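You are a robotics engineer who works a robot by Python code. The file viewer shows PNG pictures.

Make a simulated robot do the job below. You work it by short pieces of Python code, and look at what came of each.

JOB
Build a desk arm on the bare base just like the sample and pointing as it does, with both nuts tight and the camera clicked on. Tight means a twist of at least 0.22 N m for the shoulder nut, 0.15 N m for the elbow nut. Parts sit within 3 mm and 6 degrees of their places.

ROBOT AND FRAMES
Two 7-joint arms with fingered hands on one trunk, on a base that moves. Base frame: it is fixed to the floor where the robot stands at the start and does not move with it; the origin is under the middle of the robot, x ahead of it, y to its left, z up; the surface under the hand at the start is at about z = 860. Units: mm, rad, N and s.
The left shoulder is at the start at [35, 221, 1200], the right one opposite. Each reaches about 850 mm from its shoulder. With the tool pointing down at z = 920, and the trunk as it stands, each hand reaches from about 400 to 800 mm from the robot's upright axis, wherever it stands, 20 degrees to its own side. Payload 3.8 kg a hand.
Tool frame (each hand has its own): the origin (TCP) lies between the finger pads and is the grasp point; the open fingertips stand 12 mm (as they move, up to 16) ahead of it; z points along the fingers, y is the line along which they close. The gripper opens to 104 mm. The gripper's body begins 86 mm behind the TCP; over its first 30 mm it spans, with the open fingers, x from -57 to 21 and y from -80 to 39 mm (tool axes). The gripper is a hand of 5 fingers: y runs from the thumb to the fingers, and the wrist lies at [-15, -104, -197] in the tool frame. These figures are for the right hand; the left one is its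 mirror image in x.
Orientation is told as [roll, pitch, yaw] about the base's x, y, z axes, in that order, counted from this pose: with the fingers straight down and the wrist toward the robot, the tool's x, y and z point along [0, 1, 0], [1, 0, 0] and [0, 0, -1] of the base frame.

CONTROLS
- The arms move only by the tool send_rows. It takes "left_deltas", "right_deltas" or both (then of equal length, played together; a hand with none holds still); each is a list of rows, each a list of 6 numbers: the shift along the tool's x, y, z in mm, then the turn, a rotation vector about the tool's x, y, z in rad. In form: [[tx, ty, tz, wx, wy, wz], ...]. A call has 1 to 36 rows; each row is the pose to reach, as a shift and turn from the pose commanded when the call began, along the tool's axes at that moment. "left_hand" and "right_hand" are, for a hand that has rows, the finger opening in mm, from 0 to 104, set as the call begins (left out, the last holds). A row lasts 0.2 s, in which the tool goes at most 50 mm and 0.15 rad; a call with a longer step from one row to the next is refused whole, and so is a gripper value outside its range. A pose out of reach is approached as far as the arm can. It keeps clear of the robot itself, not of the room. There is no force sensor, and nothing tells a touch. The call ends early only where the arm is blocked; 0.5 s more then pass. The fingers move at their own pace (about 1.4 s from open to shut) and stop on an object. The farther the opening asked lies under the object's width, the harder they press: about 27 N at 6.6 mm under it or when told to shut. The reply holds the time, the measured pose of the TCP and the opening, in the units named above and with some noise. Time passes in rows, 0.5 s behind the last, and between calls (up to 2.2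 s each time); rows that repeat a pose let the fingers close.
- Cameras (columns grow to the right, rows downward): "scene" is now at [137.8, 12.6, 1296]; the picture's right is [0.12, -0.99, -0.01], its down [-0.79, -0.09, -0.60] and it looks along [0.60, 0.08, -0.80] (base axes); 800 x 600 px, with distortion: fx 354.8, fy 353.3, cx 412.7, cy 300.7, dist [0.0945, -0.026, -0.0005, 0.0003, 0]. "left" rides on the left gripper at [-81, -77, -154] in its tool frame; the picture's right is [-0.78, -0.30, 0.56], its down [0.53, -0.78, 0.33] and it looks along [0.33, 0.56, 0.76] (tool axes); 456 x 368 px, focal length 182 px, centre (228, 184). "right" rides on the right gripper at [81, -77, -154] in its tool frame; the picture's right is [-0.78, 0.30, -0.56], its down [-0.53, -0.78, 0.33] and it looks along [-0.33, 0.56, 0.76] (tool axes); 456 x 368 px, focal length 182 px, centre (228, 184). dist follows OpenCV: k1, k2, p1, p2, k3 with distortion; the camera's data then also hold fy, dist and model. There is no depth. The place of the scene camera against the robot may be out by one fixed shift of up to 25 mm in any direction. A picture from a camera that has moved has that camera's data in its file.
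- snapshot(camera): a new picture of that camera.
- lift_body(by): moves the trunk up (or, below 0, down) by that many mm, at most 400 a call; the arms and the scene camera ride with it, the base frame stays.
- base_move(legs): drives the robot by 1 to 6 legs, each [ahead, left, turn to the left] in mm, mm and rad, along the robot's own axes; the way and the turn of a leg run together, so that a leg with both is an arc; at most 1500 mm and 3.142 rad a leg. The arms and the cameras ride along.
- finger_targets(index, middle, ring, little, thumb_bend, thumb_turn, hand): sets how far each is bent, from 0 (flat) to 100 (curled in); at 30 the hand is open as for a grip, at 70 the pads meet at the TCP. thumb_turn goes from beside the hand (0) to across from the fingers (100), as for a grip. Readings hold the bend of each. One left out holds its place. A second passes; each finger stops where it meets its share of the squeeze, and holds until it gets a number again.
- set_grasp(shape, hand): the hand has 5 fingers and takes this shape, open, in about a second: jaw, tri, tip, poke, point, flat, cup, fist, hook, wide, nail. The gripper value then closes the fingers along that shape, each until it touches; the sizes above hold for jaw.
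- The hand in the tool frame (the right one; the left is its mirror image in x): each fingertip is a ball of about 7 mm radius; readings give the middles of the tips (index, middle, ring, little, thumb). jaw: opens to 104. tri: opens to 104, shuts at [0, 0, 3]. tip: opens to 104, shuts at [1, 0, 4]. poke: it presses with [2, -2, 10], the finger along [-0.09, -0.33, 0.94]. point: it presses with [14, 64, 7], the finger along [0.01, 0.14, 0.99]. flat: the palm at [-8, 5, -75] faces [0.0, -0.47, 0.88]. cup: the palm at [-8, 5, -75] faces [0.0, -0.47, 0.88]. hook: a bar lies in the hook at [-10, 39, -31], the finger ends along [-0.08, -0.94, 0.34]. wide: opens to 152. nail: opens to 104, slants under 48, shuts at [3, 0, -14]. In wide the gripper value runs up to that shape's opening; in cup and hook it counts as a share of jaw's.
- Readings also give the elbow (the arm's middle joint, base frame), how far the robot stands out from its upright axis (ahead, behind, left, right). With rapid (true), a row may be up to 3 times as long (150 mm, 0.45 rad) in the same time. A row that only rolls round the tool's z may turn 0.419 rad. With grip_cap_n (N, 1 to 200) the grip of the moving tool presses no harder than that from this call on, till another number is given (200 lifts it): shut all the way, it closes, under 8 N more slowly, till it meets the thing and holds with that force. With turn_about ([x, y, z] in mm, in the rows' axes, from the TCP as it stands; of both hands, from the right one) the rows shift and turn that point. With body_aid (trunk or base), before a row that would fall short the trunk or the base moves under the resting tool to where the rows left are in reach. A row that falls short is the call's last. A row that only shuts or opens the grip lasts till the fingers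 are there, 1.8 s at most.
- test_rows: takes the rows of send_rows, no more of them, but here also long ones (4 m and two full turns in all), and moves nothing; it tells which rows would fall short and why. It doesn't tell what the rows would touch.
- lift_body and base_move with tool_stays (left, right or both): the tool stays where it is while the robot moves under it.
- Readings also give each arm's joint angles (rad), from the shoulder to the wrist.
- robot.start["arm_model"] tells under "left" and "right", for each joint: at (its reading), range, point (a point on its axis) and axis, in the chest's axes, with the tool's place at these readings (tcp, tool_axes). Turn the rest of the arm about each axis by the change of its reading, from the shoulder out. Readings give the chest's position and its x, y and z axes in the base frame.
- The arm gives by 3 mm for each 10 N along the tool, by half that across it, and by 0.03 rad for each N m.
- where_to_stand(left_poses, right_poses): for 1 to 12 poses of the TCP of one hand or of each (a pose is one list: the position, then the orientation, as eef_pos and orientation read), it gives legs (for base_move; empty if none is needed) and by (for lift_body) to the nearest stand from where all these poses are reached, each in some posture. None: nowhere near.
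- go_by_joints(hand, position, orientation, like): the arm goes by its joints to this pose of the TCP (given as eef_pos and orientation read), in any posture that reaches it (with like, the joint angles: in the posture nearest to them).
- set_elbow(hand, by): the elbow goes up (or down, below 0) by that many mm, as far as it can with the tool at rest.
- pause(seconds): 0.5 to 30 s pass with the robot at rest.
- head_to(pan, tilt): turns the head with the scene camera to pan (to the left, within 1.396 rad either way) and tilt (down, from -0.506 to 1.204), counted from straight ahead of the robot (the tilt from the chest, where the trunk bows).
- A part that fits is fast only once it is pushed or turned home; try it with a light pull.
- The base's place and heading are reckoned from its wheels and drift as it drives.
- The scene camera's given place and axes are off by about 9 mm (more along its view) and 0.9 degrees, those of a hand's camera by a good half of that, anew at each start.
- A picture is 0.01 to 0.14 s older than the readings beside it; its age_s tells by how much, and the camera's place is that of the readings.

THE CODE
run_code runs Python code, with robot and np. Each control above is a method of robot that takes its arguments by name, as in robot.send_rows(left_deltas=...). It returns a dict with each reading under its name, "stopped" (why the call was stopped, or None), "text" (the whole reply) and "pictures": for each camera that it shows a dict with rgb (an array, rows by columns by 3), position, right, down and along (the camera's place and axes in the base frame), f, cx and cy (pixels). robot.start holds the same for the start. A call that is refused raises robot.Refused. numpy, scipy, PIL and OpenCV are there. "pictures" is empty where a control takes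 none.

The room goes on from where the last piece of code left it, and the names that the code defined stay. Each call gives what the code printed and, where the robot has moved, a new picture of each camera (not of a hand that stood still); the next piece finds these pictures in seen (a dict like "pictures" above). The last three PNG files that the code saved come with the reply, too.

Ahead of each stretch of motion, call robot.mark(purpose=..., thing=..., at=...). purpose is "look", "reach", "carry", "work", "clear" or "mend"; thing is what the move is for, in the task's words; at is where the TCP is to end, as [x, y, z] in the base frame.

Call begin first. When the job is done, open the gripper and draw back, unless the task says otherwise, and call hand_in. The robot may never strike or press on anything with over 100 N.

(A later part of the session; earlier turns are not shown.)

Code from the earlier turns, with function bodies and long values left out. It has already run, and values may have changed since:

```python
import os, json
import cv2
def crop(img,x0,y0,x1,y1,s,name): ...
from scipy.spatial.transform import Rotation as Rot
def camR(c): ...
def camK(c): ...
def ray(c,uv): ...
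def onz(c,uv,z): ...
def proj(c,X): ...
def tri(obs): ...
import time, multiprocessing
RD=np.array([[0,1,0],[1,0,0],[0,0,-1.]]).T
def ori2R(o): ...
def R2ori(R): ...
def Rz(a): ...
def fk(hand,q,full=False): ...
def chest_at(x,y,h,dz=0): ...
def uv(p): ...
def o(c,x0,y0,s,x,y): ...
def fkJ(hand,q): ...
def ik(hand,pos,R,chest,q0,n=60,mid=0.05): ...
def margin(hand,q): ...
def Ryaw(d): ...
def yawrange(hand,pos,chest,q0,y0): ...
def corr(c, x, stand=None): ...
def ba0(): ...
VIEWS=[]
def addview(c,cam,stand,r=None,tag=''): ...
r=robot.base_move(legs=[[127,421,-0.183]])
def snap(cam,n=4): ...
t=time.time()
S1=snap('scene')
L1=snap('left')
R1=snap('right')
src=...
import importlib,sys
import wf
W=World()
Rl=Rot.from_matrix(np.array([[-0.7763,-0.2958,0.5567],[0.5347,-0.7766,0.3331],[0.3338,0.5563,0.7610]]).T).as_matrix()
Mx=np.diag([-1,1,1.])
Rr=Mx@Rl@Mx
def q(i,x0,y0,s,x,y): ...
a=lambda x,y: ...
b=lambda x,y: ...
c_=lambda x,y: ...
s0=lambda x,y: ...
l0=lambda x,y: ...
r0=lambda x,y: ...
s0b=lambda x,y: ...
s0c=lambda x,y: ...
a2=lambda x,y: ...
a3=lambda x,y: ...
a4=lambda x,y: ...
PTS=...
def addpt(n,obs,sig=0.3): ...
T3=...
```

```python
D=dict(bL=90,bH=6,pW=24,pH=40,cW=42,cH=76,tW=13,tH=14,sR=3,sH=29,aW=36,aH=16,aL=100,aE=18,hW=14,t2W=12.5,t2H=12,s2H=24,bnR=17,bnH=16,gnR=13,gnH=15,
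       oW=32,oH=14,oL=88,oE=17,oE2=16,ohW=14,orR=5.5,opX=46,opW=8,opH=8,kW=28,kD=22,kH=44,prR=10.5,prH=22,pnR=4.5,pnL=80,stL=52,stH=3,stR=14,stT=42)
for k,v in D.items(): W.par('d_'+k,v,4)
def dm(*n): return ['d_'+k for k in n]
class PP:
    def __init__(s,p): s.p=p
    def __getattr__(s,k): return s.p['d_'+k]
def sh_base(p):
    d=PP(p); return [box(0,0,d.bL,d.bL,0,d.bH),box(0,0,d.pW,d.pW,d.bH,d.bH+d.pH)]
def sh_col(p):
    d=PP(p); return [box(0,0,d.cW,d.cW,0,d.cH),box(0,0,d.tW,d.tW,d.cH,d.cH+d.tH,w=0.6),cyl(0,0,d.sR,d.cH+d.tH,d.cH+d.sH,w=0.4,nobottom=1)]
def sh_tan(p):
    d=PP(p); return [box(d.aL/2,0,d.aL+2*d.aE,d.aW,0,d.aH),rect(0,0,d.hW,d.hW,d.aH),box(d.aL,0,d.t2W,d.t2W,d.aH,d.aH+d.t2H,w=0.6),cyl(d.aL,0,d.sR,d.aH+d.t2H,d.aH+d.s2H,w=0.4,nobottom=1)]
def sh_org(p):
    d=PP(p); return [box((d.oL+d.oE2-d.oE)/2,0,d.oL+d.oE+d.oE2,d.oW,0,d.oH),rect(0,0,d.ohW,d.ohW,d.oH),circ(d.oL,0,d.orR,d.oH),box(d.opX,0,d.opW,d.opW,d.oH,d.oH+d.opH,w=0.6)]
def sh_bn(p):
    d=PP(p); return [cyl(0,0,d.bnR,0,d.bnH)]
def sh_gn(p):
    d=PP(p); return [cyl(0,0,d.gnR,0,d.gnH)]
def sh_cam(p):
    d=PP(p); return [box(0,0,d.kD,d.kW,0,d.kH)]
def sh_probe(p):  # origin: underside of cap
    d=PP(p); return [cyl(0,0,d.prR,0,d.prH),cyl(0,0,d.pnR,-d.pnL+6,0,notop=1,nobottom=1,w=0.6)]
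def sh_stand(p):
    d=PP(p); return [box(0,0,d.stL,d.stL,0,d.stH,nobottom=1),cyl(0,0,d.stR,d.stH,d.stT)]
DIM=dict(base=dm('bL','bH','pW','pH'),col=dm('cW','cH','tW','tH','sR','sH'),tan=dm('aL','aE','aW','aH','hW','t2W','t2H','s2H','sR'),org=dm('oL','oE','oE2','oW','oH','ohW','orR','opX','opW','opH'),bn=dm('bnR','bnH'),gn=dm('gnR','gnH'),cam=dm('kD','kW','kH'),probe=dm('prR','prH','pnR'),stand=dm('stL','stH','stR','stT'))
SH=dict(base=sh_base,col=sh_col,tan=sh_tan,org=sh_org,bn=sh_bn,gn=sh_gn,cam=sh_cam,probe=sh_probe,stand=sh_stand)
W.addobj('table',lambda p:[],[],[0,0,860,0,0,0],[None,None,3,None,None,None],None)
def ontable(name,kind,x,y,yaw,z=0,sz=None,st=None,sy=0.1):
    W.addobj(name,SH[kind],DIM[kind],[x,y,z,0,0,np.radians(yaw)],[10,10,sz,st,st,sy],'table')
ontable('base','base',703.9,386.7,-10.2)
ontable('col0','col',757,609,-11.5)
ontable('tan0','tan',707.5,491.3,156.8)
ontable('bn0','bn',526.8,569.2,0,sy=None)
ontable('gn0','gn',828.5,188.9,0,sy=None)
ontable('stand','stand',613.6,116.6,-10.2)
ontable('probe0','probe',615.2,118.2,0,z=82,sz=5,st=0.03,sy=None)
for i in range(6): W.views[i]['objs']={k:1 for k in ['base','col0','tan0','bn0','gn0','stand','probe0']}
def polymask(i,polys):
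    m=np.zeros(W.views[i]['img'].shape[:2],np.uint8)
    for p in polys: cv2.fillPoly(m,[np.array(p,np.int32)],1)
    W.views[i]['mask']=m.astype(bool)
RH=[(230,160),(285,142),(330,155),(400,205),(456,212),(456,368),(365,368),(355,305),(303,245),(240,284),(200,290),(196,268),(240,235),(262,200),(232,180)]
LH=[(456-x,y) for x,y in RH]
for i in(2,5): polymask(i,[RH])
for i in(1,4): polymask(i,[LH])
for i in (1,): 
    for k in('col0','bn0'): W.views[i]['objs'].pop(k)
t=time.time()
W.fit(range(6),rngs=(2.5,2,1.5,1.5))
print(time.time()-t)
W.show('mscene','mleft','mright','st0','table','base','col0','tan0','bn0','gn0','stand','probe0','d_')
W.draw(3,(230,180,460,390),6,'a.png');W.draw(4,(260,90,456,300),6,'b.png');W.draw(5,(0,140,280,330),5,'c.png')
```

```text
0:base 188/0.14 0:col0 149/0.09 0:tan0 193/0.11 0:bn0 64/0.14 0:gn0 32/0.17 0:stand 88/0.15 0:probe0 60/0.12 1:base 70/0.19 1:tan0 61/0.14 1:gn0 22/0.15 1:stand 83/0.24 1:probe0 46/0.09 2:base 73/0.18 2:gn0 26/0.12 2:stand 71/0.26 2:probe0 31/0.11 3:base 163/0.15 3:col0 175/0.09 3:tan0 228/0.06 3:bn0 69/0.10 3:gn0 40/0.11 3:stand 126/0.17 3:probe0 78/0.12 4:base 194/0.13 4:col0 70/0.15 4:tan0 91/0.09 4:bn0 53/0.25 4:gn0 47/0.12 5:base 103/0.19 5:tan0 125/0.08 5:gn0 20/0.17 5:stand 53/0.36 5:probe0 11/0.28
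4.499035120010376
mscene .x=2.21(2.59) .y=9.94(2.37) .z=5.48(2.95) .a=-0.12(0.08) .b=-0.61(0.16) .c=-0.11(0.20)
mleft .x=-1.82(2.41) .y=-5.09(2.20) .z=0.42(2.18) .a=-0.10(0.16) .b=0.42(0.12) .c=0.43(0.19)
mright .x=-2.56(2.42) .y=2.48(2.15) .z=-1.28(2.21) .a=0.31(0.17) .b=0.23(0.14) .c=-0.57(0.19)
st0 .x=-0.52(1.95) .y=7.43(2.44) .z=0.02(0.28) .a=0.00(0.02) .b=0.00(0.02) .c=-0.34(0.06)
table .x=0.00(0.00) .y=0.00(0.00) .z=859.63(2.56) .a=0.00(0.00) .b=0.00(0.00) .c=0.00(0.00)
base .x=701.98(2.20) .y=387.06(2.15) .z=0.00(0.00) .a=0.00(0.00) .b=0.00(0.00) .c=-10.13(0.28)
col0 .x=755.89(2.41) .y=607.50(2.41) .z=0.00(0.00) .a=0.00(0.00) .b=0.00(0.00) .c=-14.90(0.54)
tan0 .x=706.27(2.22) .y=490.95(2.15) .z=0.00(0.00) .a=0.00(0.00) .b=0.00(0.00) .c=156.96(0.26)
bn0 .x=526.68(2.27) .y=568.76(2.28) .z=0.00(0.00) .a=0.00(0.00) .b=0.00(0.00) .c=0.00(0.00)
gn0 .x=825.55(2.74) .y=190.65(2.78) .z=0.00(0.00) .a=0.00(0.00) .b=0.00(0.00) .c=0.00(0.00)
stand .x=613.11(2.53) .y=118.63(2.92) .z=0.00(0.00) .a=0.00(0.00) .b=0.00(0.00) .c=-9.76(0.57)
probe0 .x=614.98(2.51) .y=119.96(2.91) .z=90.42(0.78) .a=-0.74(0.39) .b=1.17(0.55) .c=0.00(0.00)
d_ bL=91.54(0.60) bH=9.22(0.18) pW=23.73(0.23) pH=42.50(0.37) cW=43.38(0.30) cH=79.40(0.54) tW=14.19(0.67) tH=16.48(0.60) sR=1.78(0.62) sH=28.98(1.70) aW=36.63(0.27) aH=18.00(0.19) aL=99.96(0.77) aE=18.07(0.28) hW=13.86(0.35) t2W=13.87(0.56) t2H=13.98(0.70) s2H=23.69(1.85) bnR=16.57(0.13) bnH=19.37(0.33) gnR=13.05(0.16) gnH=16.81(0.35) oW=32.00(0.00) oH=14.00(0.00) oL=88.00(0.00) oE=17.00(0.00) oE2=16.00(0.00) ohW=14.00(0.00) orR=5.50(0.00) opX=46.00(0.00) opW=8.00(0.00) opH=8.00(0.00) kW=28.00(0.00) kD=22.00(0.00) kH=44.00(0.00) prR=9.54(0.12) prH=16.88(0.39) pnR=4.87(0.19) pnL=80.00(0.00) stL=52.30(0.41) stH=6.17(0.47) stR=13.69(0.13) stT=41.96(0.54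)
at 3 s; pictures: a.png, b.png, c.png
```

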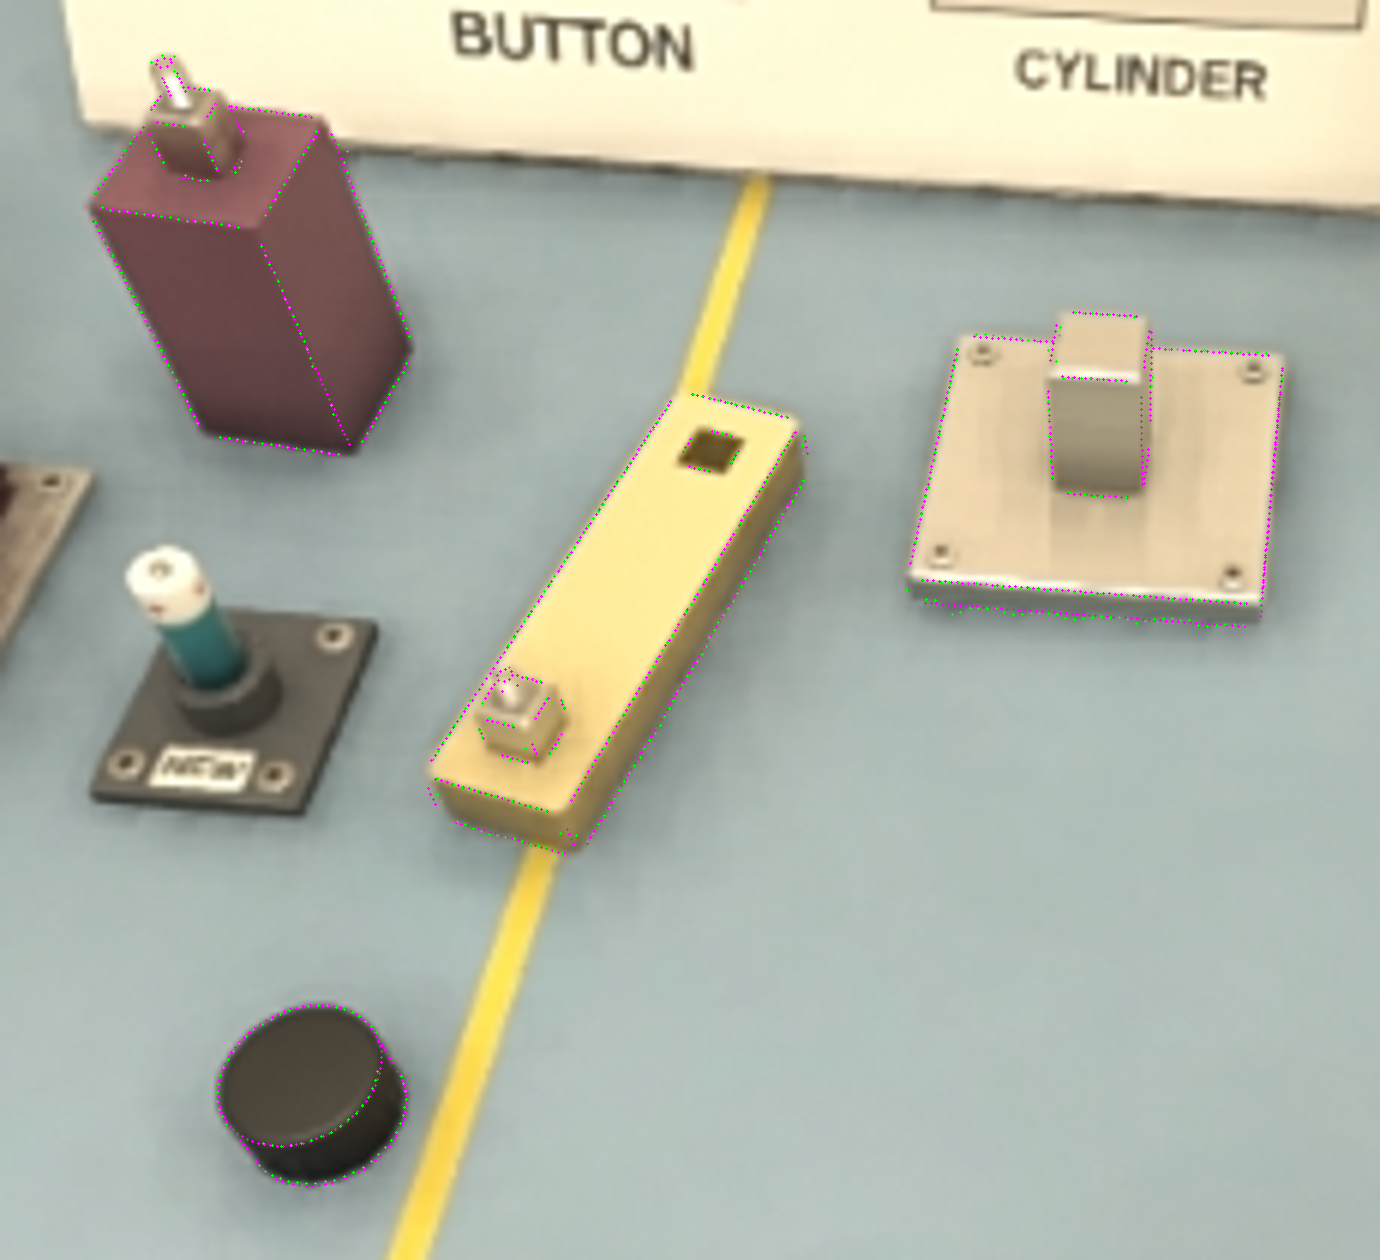

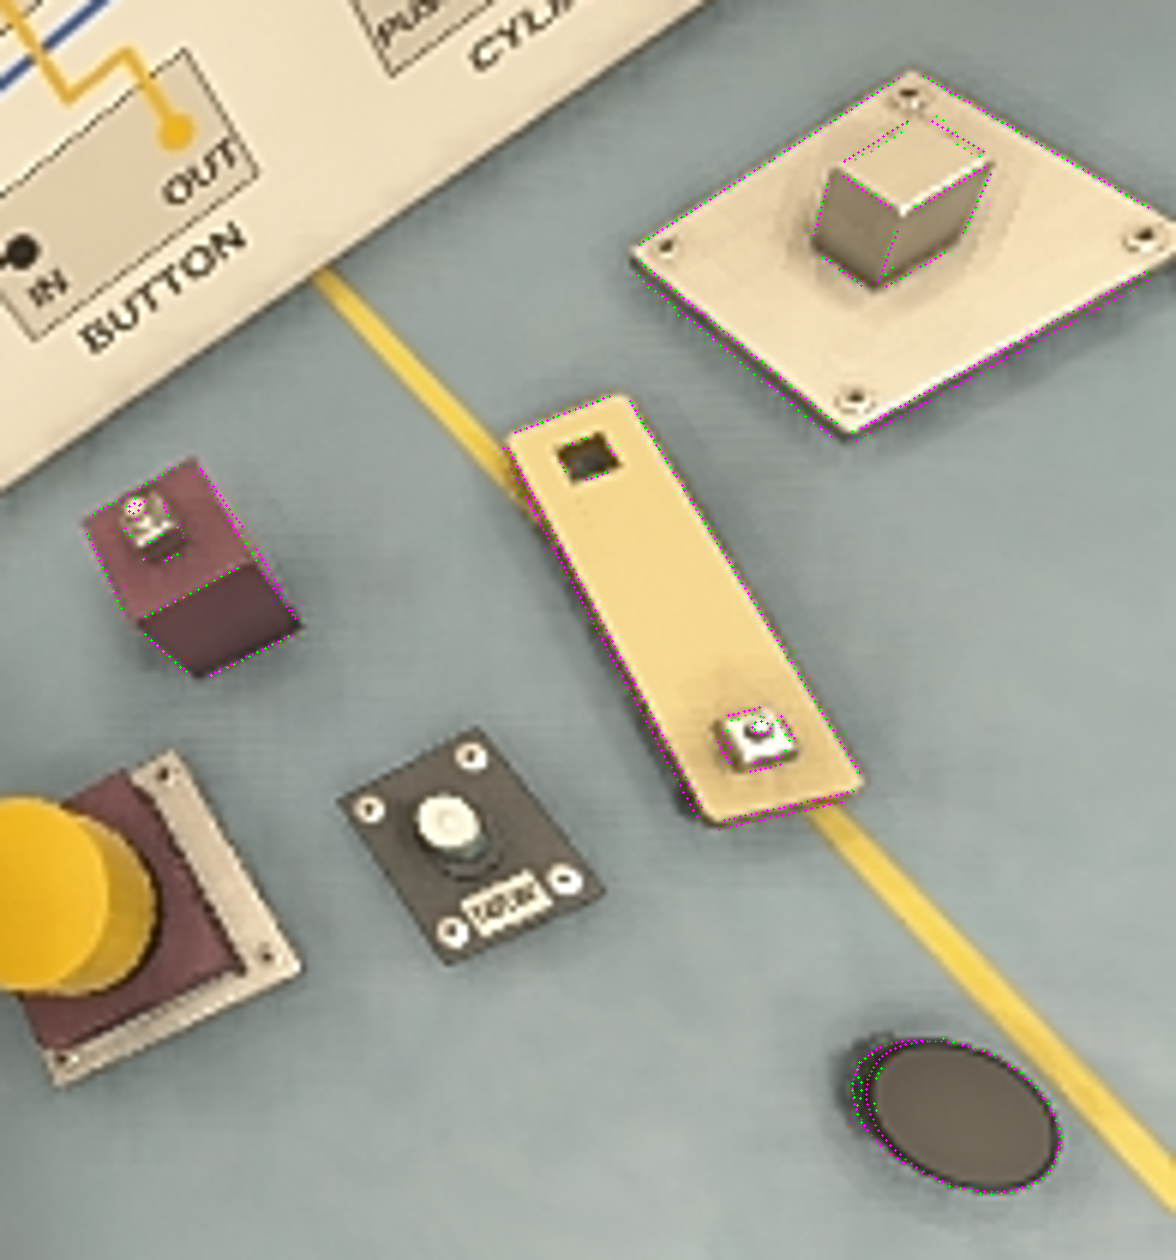

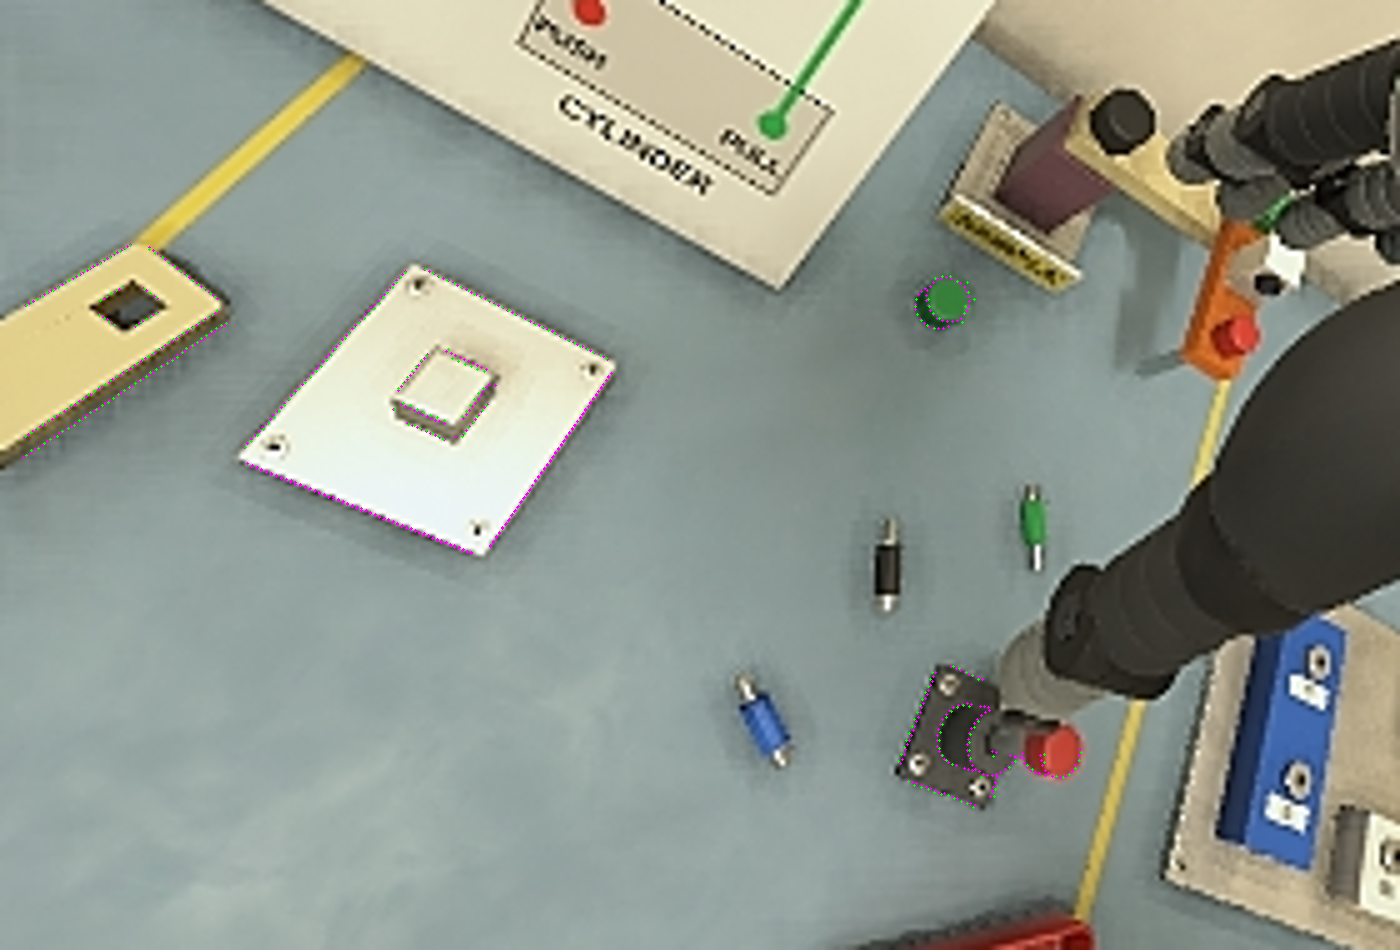

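```python
ontable('sbase','base',920,153,-10.2); 
W.addobj('scol',SH['col'],DIM['col'],[0,0,8.5,0,0,0],[None,None,1,None,None,0.03],'sbase')
W.addobj('stan',SH['tan'],DIM['tan'],[0,0,80,0,0,-np.pi/2],[None,None,1,None,None,0.1],'scol')
W.addobj('sbn',SH['bn'],DIM['bn'],[0,0,18,0,0,0],[None,None,3,None,None,None],'stan')
W.addobj('sorg',SH['org'],DIM['org'],[100,0,18,0,0,-np.pi/2],[None,None,1,None,None,0.1],'stan')
W.addobj('sgn',SH['gn'],DIM['gn'],[0,0,15,0,0,0],[None,None,3,None,None,None],'sorg')
W.addobj('scam',SH['cam'],DIM['cam'],[46,0,15,0,0,0],[5,None,2,None,None,0.1],'sorg')
W.addobj('sprobe',SH['probe'],DIM['probe'],[87,0,15,0,0,0],[5,None,3,None,None,None],'sorg')
W.p['d_oH']=15
sam=['sbase','scol','stan','sbn','sorg','sgn','scam','sprobe']
for i in(0,1,2,3,5):
    W.views[i]['objs'].update({k:0.7 for k in sam}); W.views[i]['objs']['sbase']=0
X1,_=W.tri([(0,np.array([540,344.])),q(2,70,240,6,365,546)]); X2,_=W.tri([(0,np.array([614,375.5])),q(2,70,240,6,537,736)]); print(X1,X2,np.linalg.norm(X2-X1),np.degrees(np.arctan2(*(X2-X1)[[1,0]])))
cc=lambda x,y:q(0,480,280,4,x,y); rr=lambda x,y:q(2,70,240,6,x,y)
for n,ob in dict(c1=[cc(902,162),rr(901,541)],c2=[cc(984,190),rr(937,582)],c3=[cc(982,245),rr(901,647)],c4=[cc(891,217),rr(868,608)],cb=[cc(822,268),rr(831,577)],
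   o1=[cc(214,208),rr(376,470)],o2=[cc(181,272),rr(297,542)],o3=[cc(602,370),rr(597,712)],peg=[cc(403,308),rr(465,657)]).items(): print(n,*W.tri(ob))
W.draw(3,(485,80,645,220),8,'a.png',False);W.draw(0,(340,40,480,180),7,'b.png',False)
```

```text
[ 384.97 -110.73  877.8 ] [ 351.17 -191.65  878.41] 87.70125094912937 -112.66807851588031
c1 [ 432.08 -302.52  896.1 ] [array([-1.33,  0.14]), array([0.47, 0.27])]
c2 [ 423.73 -322.33  896.93] [array([-0.17,  0.02]), array([0.06, 0.03])]
c3 [ 401.94 -312.23  898.9 ] [array([-0.76,  0.06]), array([0.25, 0.15])]
c4 [ 410.01 -292.84  897.87] [array([ 0.05, -0.01]), array([-0.02, -0.01])]
cb [ 411.85 -294.05  863.94] [array([ 0.76, -0.05]), array([-0.28, -0.15])]
o1 [ 403.75 -103.41  876.89] [array([-0.55, -0.  ]), array([0.32, 0.14])]
o2 [380.55 -92.04 872.51] [array([-0.75, -0.02]), array([0.45, 0.18])]
o3 [ 359.53 -211.4   875.86] [array([-0.58,  0.  ]), array([0.25, 0.13])]
peg [ 367.28 -153.86  887.09] [array([ 0.12, -0.  ]), array([-0.06, -0.03])]
at 3 s; pictures: a.png, b.png
```

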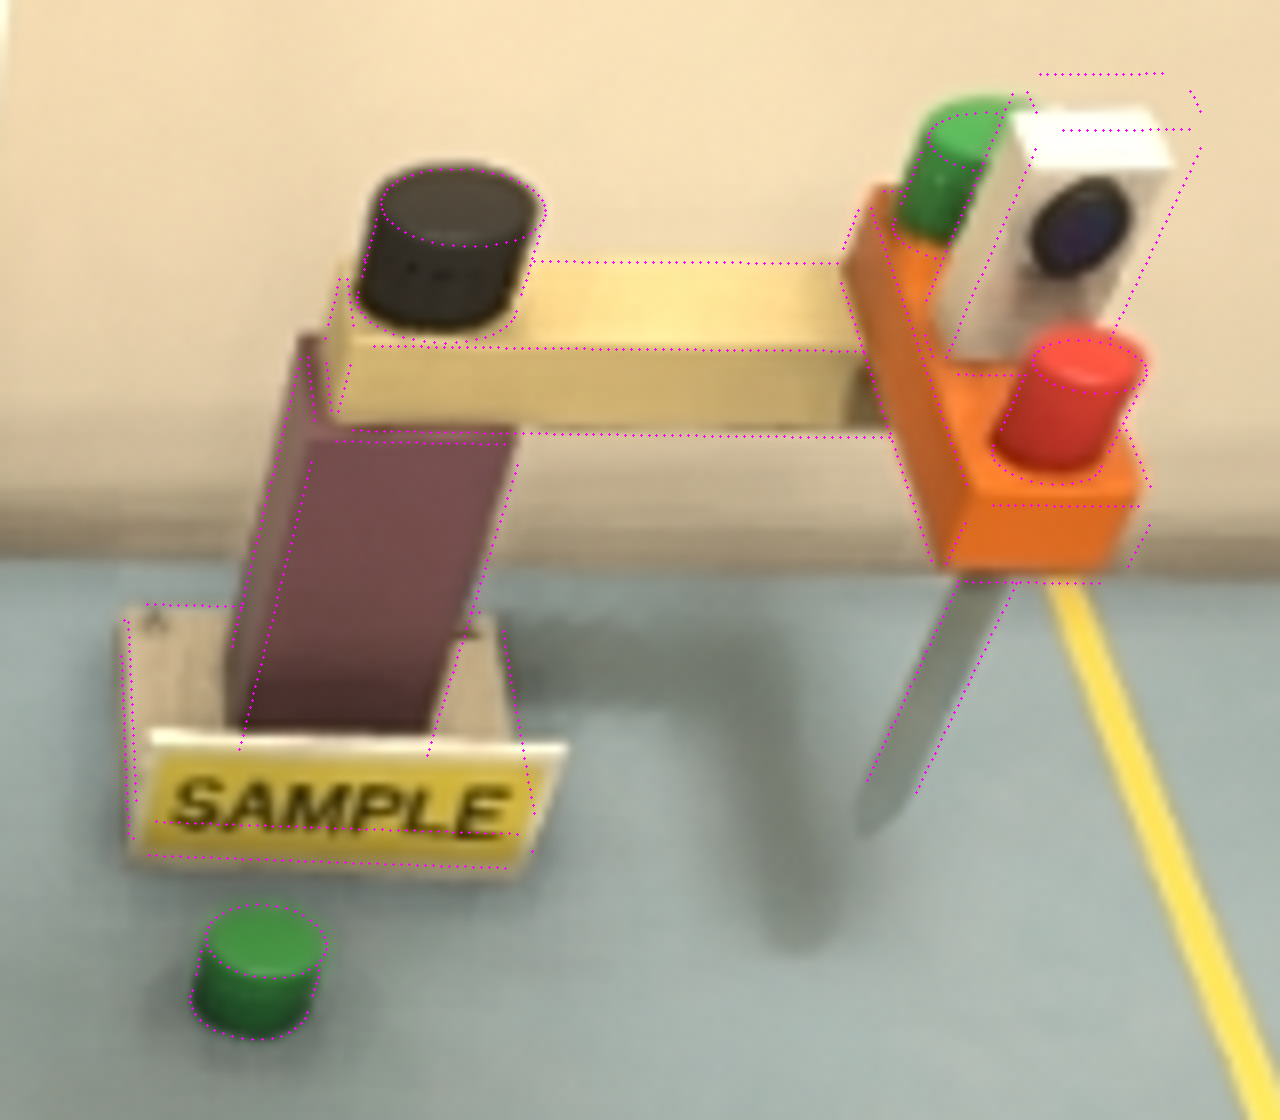

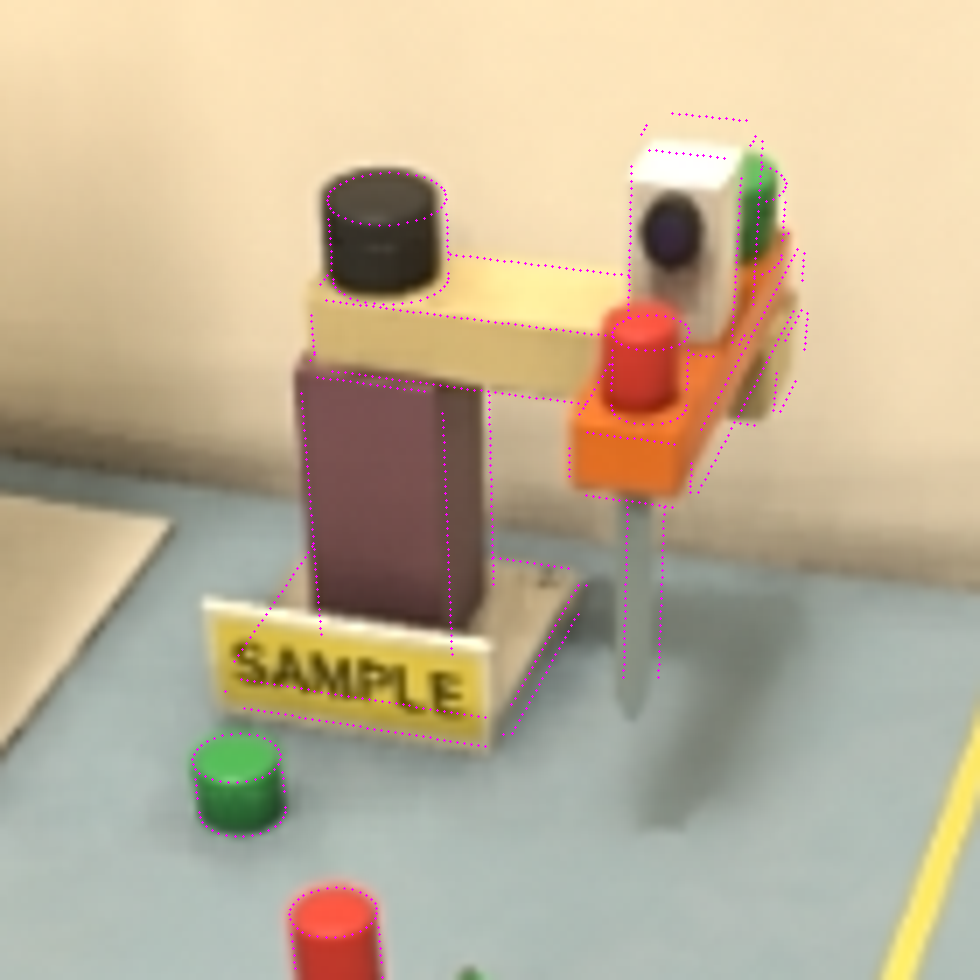

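```python
def setp(n,v,sig='keep'):
    W.p[n]=v; W.prior[n]=(v,W.prior[n][1] if sig=='keep' else sig)
setp('d_kH',37);setp('d_kW',24);setp('d_kD',22);setp('d_oH',16);setp('d_oW',30);setp('d_oE',15);setp('d_oE2',15)
for n in('sgn','scam','sprobe'): setp(n+'.z',16)
W.p['sbase.y']+=2; setp('scam.x',45)
ontable('org0','org',385,-110.7,-112.7,z=0.5,sz=2,st=0.03)
ontable('cam0','cam',417,-308,-112.5,z=0.3,sz=2,st=0.02)
for i in(0,2): W.views[i]['objs'].update(org0=1,cam0=1)
W.fit(range(6),rngs=(2.5,2,1.5,1.5),verbose=False)
W.show('mscene','mleft','mright','st0','table','base','col0','tan0','bn0','gn0','stand','probe0','org0','cam0',*sam,'d_')
W.draw(3,(485,80,645,220),8,'a.png',False);W.draw(0,(510,300,750,410),6,'b.png');W.draw(2,(100,300,250,368),8,'c.png')
```

```text
mscene .x=2.14(2.39) .y=10.54(2.05) .z=5.84(2.25) .a=-0.06(0.08) .b=-0.62(0.15) .c=-0.11(0.18)
mleft .x=-2.04(2.10) .y=-5.13(2.05) .z=0.49(2.07) .a=-0.11(0.14) .b=0.45(0.11) .c=0.46(0.18)
mright .x=-2.51(2.01) .y=2.71(2.01) .z=-0.80(2.04) .a=0.34(0.15) .b=0.18(0.12) .c=-0.57(0.18)
st0 .x=-0.52(1.51) .y=7.80(1.38) .z=0.03(0.27) .a=0.00(0.02) .b=0.00(0.02) .c=-0.37(0.06)
table .x=0.00(0.00) .y=0.00(0.00) .z=859.90(2.01) .a=0.00(0.00) .b=0.00(0.00) .c=0.00(0.00)
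base .x=701.77(1.99) .y=387.15(1.99) .z=0.00(0.00) .a=0.00(0.00) .b=0.00(0.00) .c=-10.12(0.27)
col0 .x=755.70(2.21) .y=607.54(2.10) .z=0.00(0.00) .a=0.00(0.00) .b=0.00(0.00) .c=-14.89(0.53)
tan0 .x=706.20(2.05) .y=491.01(2.01) .z=0.00(0.00) .a=0.00(0.00) .b=0.00(0.00) .c=156.98(0.24)
bn0 .x=526.61(2.13) .y=568.89(2.04) .z=0.00(0.00) .a=0.00(0.00) .b=0.00(0.00) .c=0.00(0.00)
gn0 .x=825.33(2.19) .y=190.75(2.18) .z=0.00(0.00) .a=0.00(0.00) .b=0.00(0.00) .c=0.00(0.00)
stand .x=613.21(2.23) .y=118.71(2.06) .z=0.00(0.00) .a=0.00(0.00) .b=0.00(0.00) .c=-9.85(0.58)
probe0 .x=615.00(2.22) .y=120.02(2.05) .z=89.85(0.50) .a=-0.74(0.39) .b=1.20(0.54) .c=0.00(0.00)
org0 .x=384.80(2.81) .y=-111.29(2.45) .z=1.12(0.76) .a=-0.31(0.42) .b=-0.12(0.66) .c=-112.81(0.33)
cam0 .x=416.53(3.40) .y=-308.38(2.72) .z=1.03(1.00) .a=-0.36(0.69) .b=-0.29(0.63) .c=-114.60(1.05)
sbase .x=919.83(2.28) .y=154.88(2.36) .z=0.00(0.00) .a=0.00(0.00) .b=0.00(0.00) .c=-10.18(1.73)
scol .x=0.00(0.00) .y=0.00(0.00) .z=9.30(0.54) .a=0.00(0.00) .b=0.00(0.00) .c=0.00(1.65)
stan d.x=613.21(2.23) d.y=118.71(2.06) d.z=0.00(0.00) d.a=0.00(0.00) d.b=0.00(0.00) d.c=-9.85(0.58) .x=0.00(0.00) .y=0.00(0.00) .z=80.76(0.49) .a=0.00(0.00) .b=0.00(0.00) .c=-90.77(0.61)
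sbn .x=0.00(0.00) .y=0.00(0.00) .z=17.90(0.32) .a=0.00(0.00) .b=0.00(0.00) .c=0.00(0.00)
sorg .x=100.00(0.00) .y=0.00(0.00) .z=18.45(0.35) .a=0.00(0.00) .b=0.00(0.00) .c=-89.31(0.35)
sgn .x=0.00(0.00) .y=0.00(0.00) .z=16.30(0.43) .a=0.00(0.00) .b=0.00(0.00) .c=0.00(0.00)
scam .x=45.44(0.73) .y=0.00(0.00) .z=15.91(0.59) .a=0.00(0.00) .b=0.00(0.00) .c=0.19(1.43)
sprobe .x=87.14(0.66) .y=0.00(0.00) .z=15.66(0.45) .a=0.00(0.00) .b=0.00(0.00) .c=0.00(0.00)
d_ bL=91.60(0.24) bH=9.11(0.17) pW=23.71(0.18) pH=42.48(0.28) cW=43.38(0.15) cH=79.40(0.27) tW=14.21(0.66) tH=16.42(0.58) sR=1.71(0.64) sH=29.48(1.68) aW=36.65(0.17) aH=17.84(0.14) aL=100.18(0.44) aE=17.93(0.23) hW=13.85(0.34) t2W=13.89(0.55) t2H=14.10(0.70) s2H=23.56(1.82) bnR=16.57(0.09) bnH=18.95(0.25) gnR=13.09(0.13) gnH=16.65(0.29) oW=30.32(0.25) oH=15.23(0.28) oL=87.74(0.40) oE=14.88(0.36) oE2=15.03(0.28) ohW=13.69(0.34) orR=4.98(0.16) opX=46.59(0.90) opW=7.29(0.98) opH=8.91(1.06) kW=23.71(0.30) kD=21.52(0.25) kH=35.33(0.49) prR=9.57(0.09) prH=16.92(0.29) pnR=4.83(0.16) pnL=80.00(0.00) stL=52.61(0.27) stH=5.49(0.40) stR=13.69(0.10) stT=41.38(0.44)
at 3 s; pictures: a.png, b.png, c.png
```

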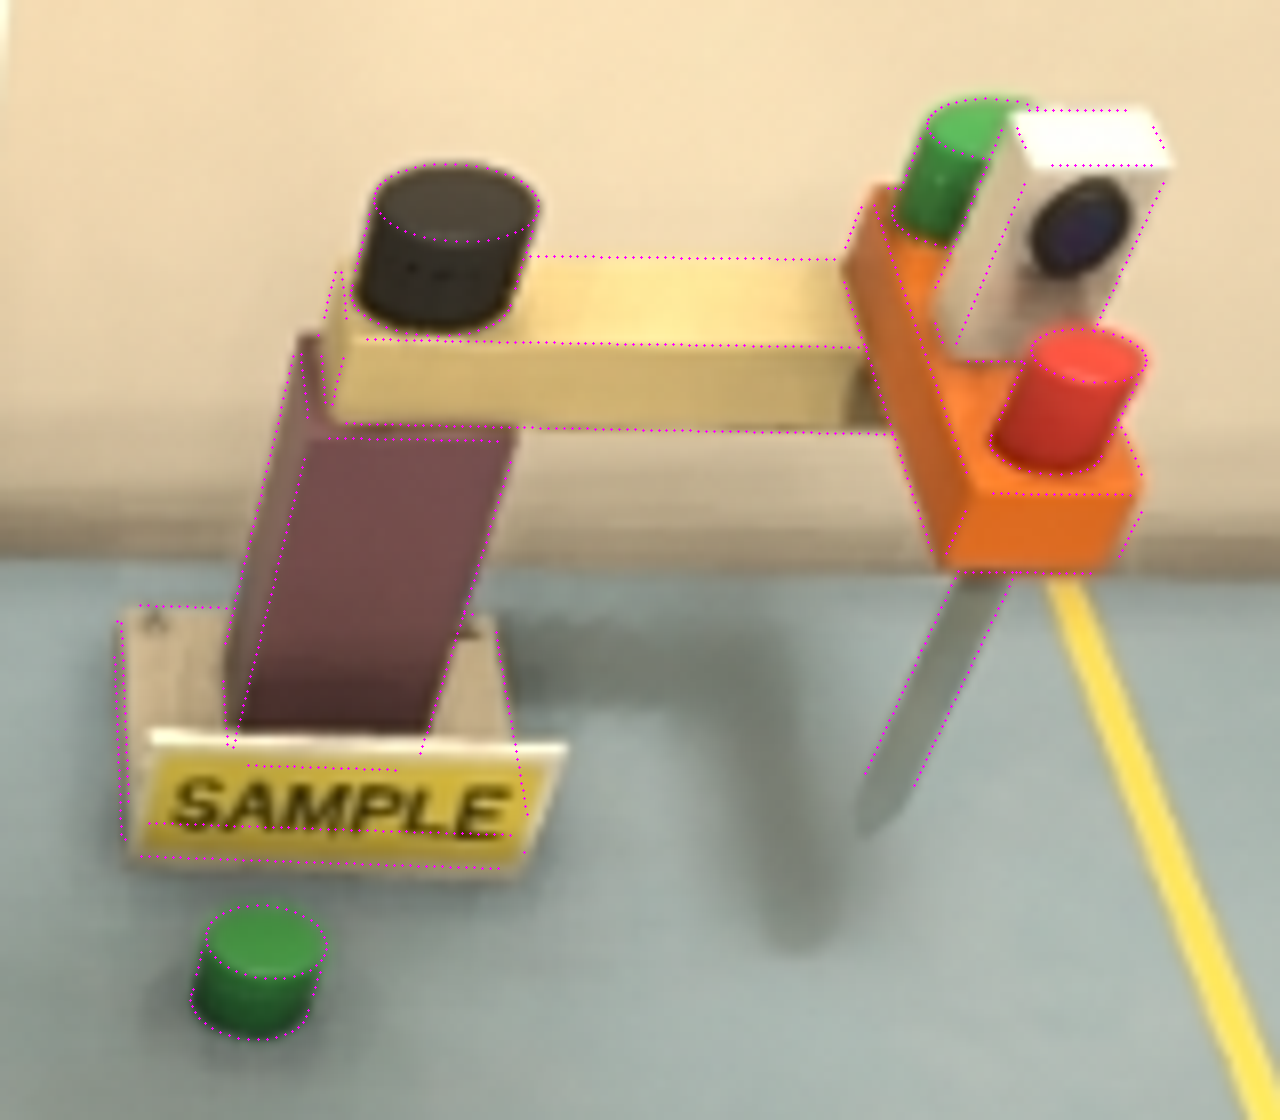

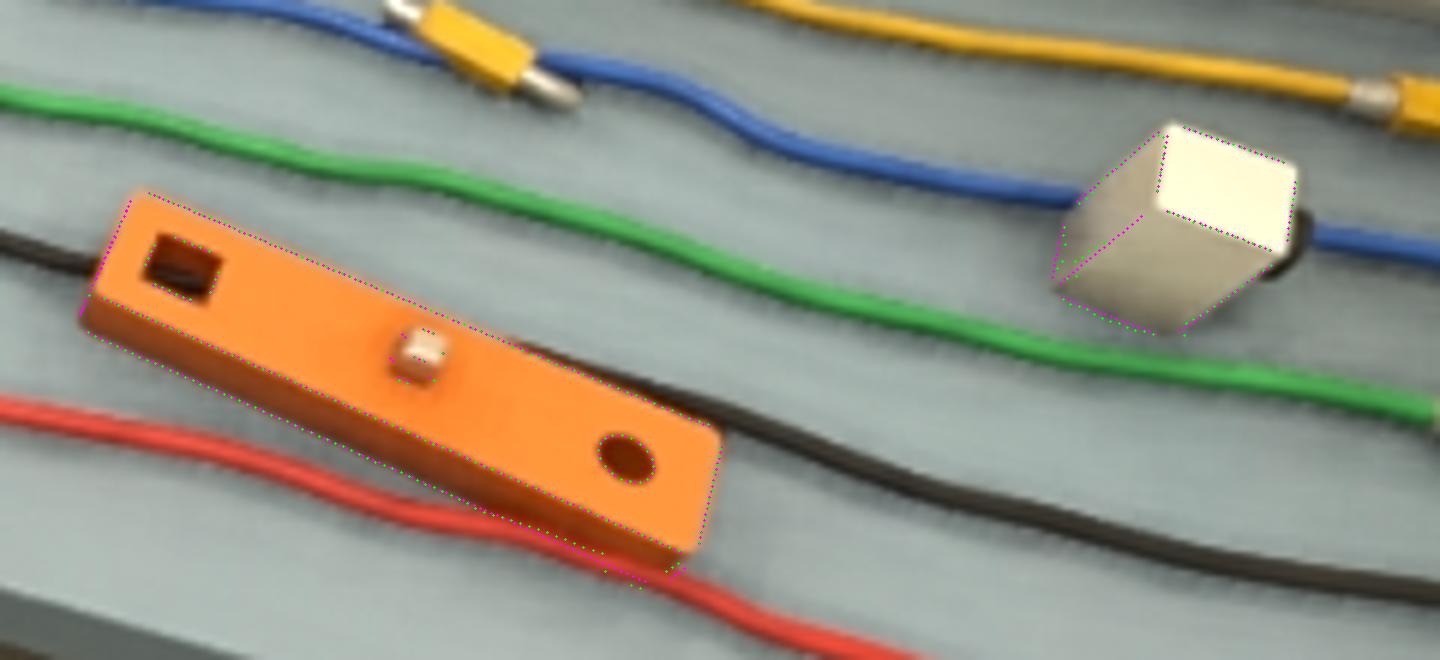

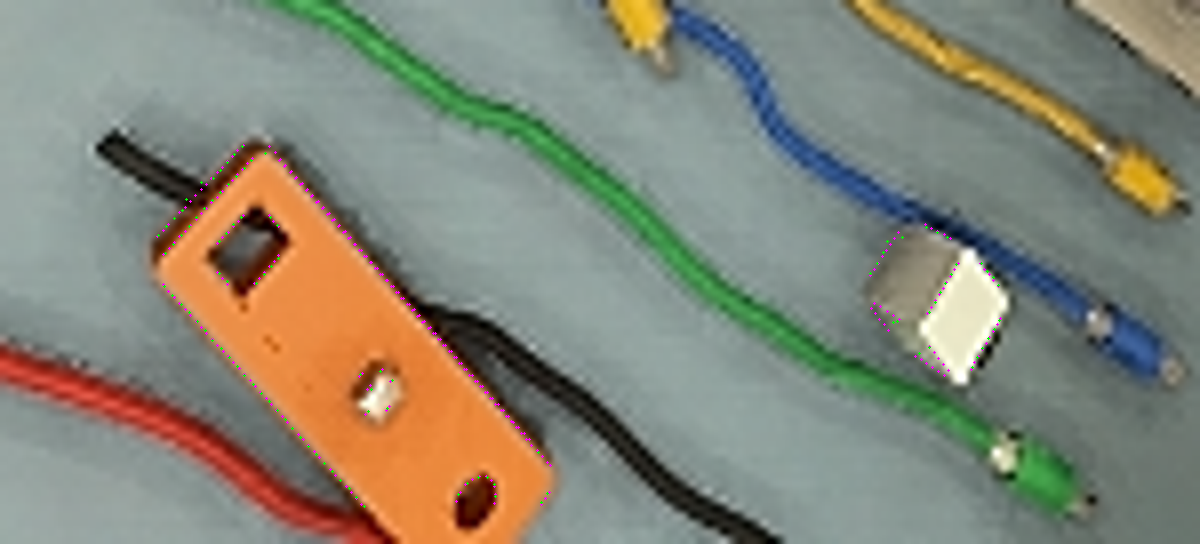

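```python
from scipy.spatial.transform import Slerp
def tool_from_cam(c,hand):
    R=Rot.from_matrix(camR(c)).as_matrix()
    return mul((R,np.array(c['position'],float)),inv(W.mount[hand]))
CMD={'left':tool_from_cam(L1,'left'),'right':tool_from_cam(R1,'right')}
def pstr(T): return '%s ori %s'%(np.round(T[1],2),np.round(np.degrees(R2ori(T[0])),2))
for h in CMD: print(h,pstr(CMD[h]))
def pose(p,yaw,roll=0,pitch=0): return (Rz(np.radians(yaw))@ori2R([np.radians(roll),np.radians(pitch),0]),np.array(p,float))
def plan(T0,wps,vmax=35,wmax=0.12,blend=25,ease=True,nmin=2):
    Ts=[T0]+list(wps); P_=[];R_=[];seg=[]
    for A,B in zip(Ts[:-1],Ts[1:]):
        w=Rot.from_matrix(B[0]@A[0].T).as_rotvec()
        L=max(np.linalg.norm(B[1]-A[1]),np.linalg.norm(w)*vmax/wmax,1e-3); n=max(2,int(L/0.5))
        for s in np.arange(n)/n: P_.append(A[1]+s*(B[1]-A[1])); R_.append(Rot.from_rotvec(w*s).as_matrix()@A[0])
    P_.append(Ts[-1][1]);R_.append(Ts[-1][0]); P_=np.array(P_);R_=np.array(R_)
    if len(wps)>1 and blend>0:
        k=min(int(blend/0.5),len(P_)-2)
        def sm(X):
            Xp=np.concatenate([2*X[0]-X[k:0:-1],X,2*X[-1]-X[-2:-k-2:-1]]); ker=np.hanning(2*k+1); ker/=ker.sum()
            return np.stack([np.convolve(Xp[:,j],ker,'valid') for j in range(X.shape[1])],1)
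        P_=sm(P_); R_=Rot.from_matrix(sm(R_.reshape(-1,9)).reshape(-1,3,3)).as_matrix()
    RR=Rot.from_matrix(R_); ds=np.maximum(np.linalg.norm(np.diff(P_,axis=0),axis=1)/vmax,(RR[1:]*RR[:-1].inv()).magnitude()/wmax)+1e-9
    S=np.r_[0,np.cumsum(ds)]; n=max(nmin,int(np.ceil(S[-1]+(1.5 if ease else 0))))
    w=np.ones(n)
    if ease and n>=4: w[0]=0.5;w[-1]=0.35;w[-2]=0.7
    ss=np.cumsum(w)/w.sum()*S[-1]; ss[-1]=S[-1]; ss=np.minimum(ss,S[-1])
    sl=Slerp(S,RR); return [(sl(s).as_matrix(),np.array([np.interp(s,S,P_[:,j]) for j in range(3)])) for s in ss]
def rows_of(hand,Ts):
    R0_,p0=CMD[hand]; return [np.r_[R0_.T@(p-p0),Rot.from_matrix(R0_.T@R).as_rotvec()].round(5).tolist() for R,p in Ts]
LAST={};MEAS={}
def report(r,hands):
    LAST['r']=r
    for h in hands:
        Tm=tool_from_cam(r['pictures'][h],h) if h in r.get('pictures',{}) else tool_from_cam(robot.snapshot(camera=h)['pictures'][h],h)
        MEAS[h]=Tm
        print('t',r['time_s'],h,'cam-pose',pstr(Tm),'| meas-cmd',(Tm[1]-CMD[h][1]).round(2),np.degrees(Rot.from_matrix(Tm[0]@CMD[h][0].T).as_rotvec()).round(2),'| read',r[h+'_eef_pos'],'w',r[h+'_gripper_width'],'stopped',r['stopped'])
def send(grip=None,cap=None,test=False,**kw):
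    Ts={h:list(kw.pop(h)) for h in('left','right') if h in kw}; n=max(len(v) for v in Ts.values())
    args=dict(kw)
    for h,v in Ts.items(): v+= [v[-1]]*(n-len(v)); args[h+'_deltas']=rows_of(h,v)
    if test:
        r=robot.test_rows(**args); print(r['text']); return r
    for h,g in (grip or {}).items(): args[h+'_hand']=g
    if cap: args['grip_cap_n']=cap
    r=robot.send_rows(**args)
    for h,v in Ts.items(): CMD[h]=v[-1]
    report(r,Ts); 
    if r['stopped']: print(r['text'])
    return r
def wpos(name): T=W.objT(name); return T[1],np.degrees(np.arctan2(T[0][1,0],T[0][0,0]))
pc,yc=wpos('col0'); print(pc,yc)
Tg=pose([pc[0],pc[1],1005],yc); Tg=(Tg[0],Tg[1]-Tg[0]@[2,0,0])
path=plan(CMD['left'],[Tg])
send(left=path+plan(Tg,[(Tg[0],Tg[1]-[0,0,77])]),test=True)
robot.mark(purpose='reach',thing='column',at=[float(Tg[1][0]),float(Tg[1][1]),928.0])
r=robot.set_grasp(shape='tri',hand='left'); print(r['left_bend'],r['left_fingertips'])
r=send(left=path,grip={'left':76}); print(r['text'])
```

```text
left [ 667.21  683.55 1130.29] ori [  0.04   0.12 -11.11]
right [ 689.19  250.88 1198.63] ori [  0.05   0.   -11.02]
[755.7  607.54 859.9 ] -14.894576193688334
every row is in reach
left fingertips at the last pose, as now bent (base frame): [[812.0, 586.0, 925.0], [818.0, 602.0, 924.0], [823.0, 618.0, 928.0], [824.0, 634.0, 947.0], [701.0, 622.0, 926.0]]
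[31.0, 30.0, 93.0, 92.0, 30.0, 97.0] [[-9.3, 57.9, 3.2], [9.2, 59.0, 3.7], [25.5, -7.2, -52.3], [37.5, -9.3, -55.5], [-0.4, -58.5, 1.8]]
t 5.8 left cam-pose [ 755.88  607.64 1005.33] ori [  0.09  -0.01 -14.73] | meas-cmd [0.69 2.03 0.33] [ 0.08 -0.03  0.17] | read [758.5, 608.5, 1005.3] w 73.7 stopped None
time_s: 5.8
left_eef_pos: [758.5, 608.5, 1005.3]
left_orientation: [0.002, -0.002, -0.259]
left_gripper_width: 73.7
left_shape: tri
left_bend: [41.0, 41.0, 95.0, 96.0, 42.0, 99.0]
left_fingertips: [[-9.1, 44.8, 3.5], [9.4, 44.5, 3.4], [25.0, -7.0, -54.5], [36.9, -7.3, -61.7], [0.7, -46.2, 2.9]]
left_joint angles: [0.684, 0.831, -0.297, 1.88, 0.799, -1.508, 0.37]
left_elbow: [419.3, 817.4, 1049.4]
right_eef_pos: [690.5, 252.0, 1196.9]
right_orientation: [0.0, 0.001, -0.192]
right_gripper_width: 103.6
right_shape: jaw
right_bend: [30.0, 30.0, 30.0, 30.0, 30.0, 97.0]
right_fingertips: [[6.0, 58.5, 2.9], [-10.4, 58.4, 3.5], [-27.8, 59.1, -0.3], [-42.9, 56.7, -19.5], [0.4, -58.4, 1.8]]
right_joint angles: [1.745, 0.499, -1.112, 1.625, -2.053, 1.745, -2.173]
right_elbow: [399.7, 36.6, 1234.2]
left joints allow a turn about the tool's z of: [2.269, -2.793]
trunk travel left (down, up): [-275.0, 181.0]
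robot x, y, heading: [170.4, 424.4, -0.189]
stands out: [621.0, 364.0, 510.0, 414.0]
chest position: [164.1, 424.8, 1202.7]
chest axes: [[0.9778, -0.1904, -0.0878], [0.1911, 0.9816, -0.0001], [0.0862, -0.0167, 0.9961]]
head pan, tilt: [0.12, 0.838]
at 6 s; pictures: scene, left
```

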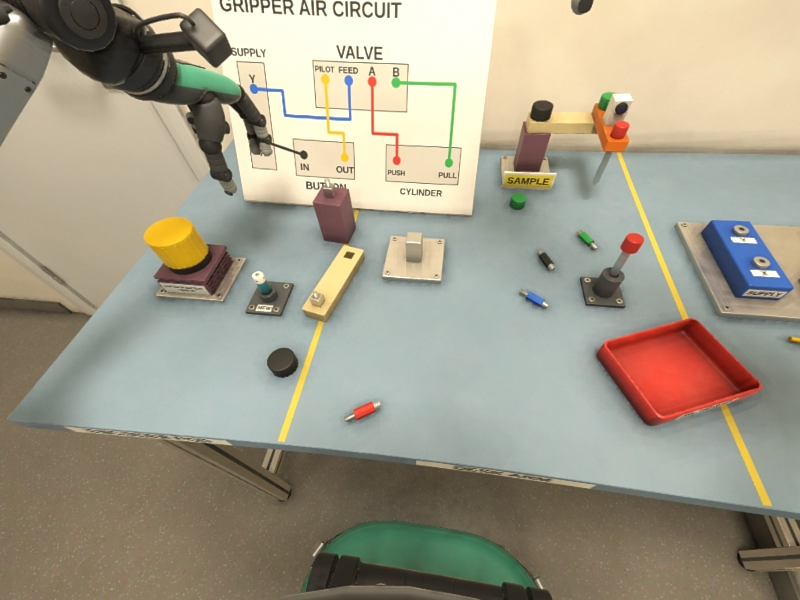

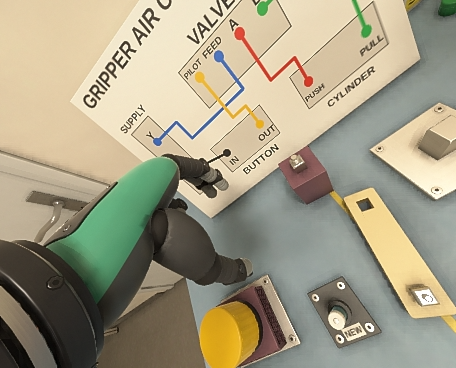

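```python
def handmask(img,hand):
    # fixed hull of the hand's body plus dark finger pixels
    m=np.zeros(img.shape[:2],np.uint8); p=np.array(LH if hand=='left' else RH,np.int32); cv2.fillPoly(m,[p],1); return m.astype(bool)
def newview(cam,tag='',n=3,objs=None,link=None):
    c=snap(cam,n); i=W.addview(c,cam,1,tag,sig=(0.3,0.001)); W.views[i]['objs']=dict(objs or {})
    if link: W.views[i]['link']=link
    if cam!='scene': W.views[i]['mask']=handmask(c['rgb'],cam)
    return i
st_objs={k:1 for k in ['base','tan0','bn0','gn0','stand','probe0']}
iS=newview('scene','above col',objs=st_objs); iL=newview('left','above col',objs=dict(base=1,tan0=1))
print(iS,iL,W.views[iS]['T'][1],W.views[3]['T'][1])
W.draw(iS,(230,160,460,330),6,'a.png',False);W.draw(iL,(190,90,456,368),5,'b.png',False)
```

```text
6 7 [ 306.3  410.1 1296.1] [ 305.1  408.4 1296.2]
at 6 s; pictures: a.png, b.png
```

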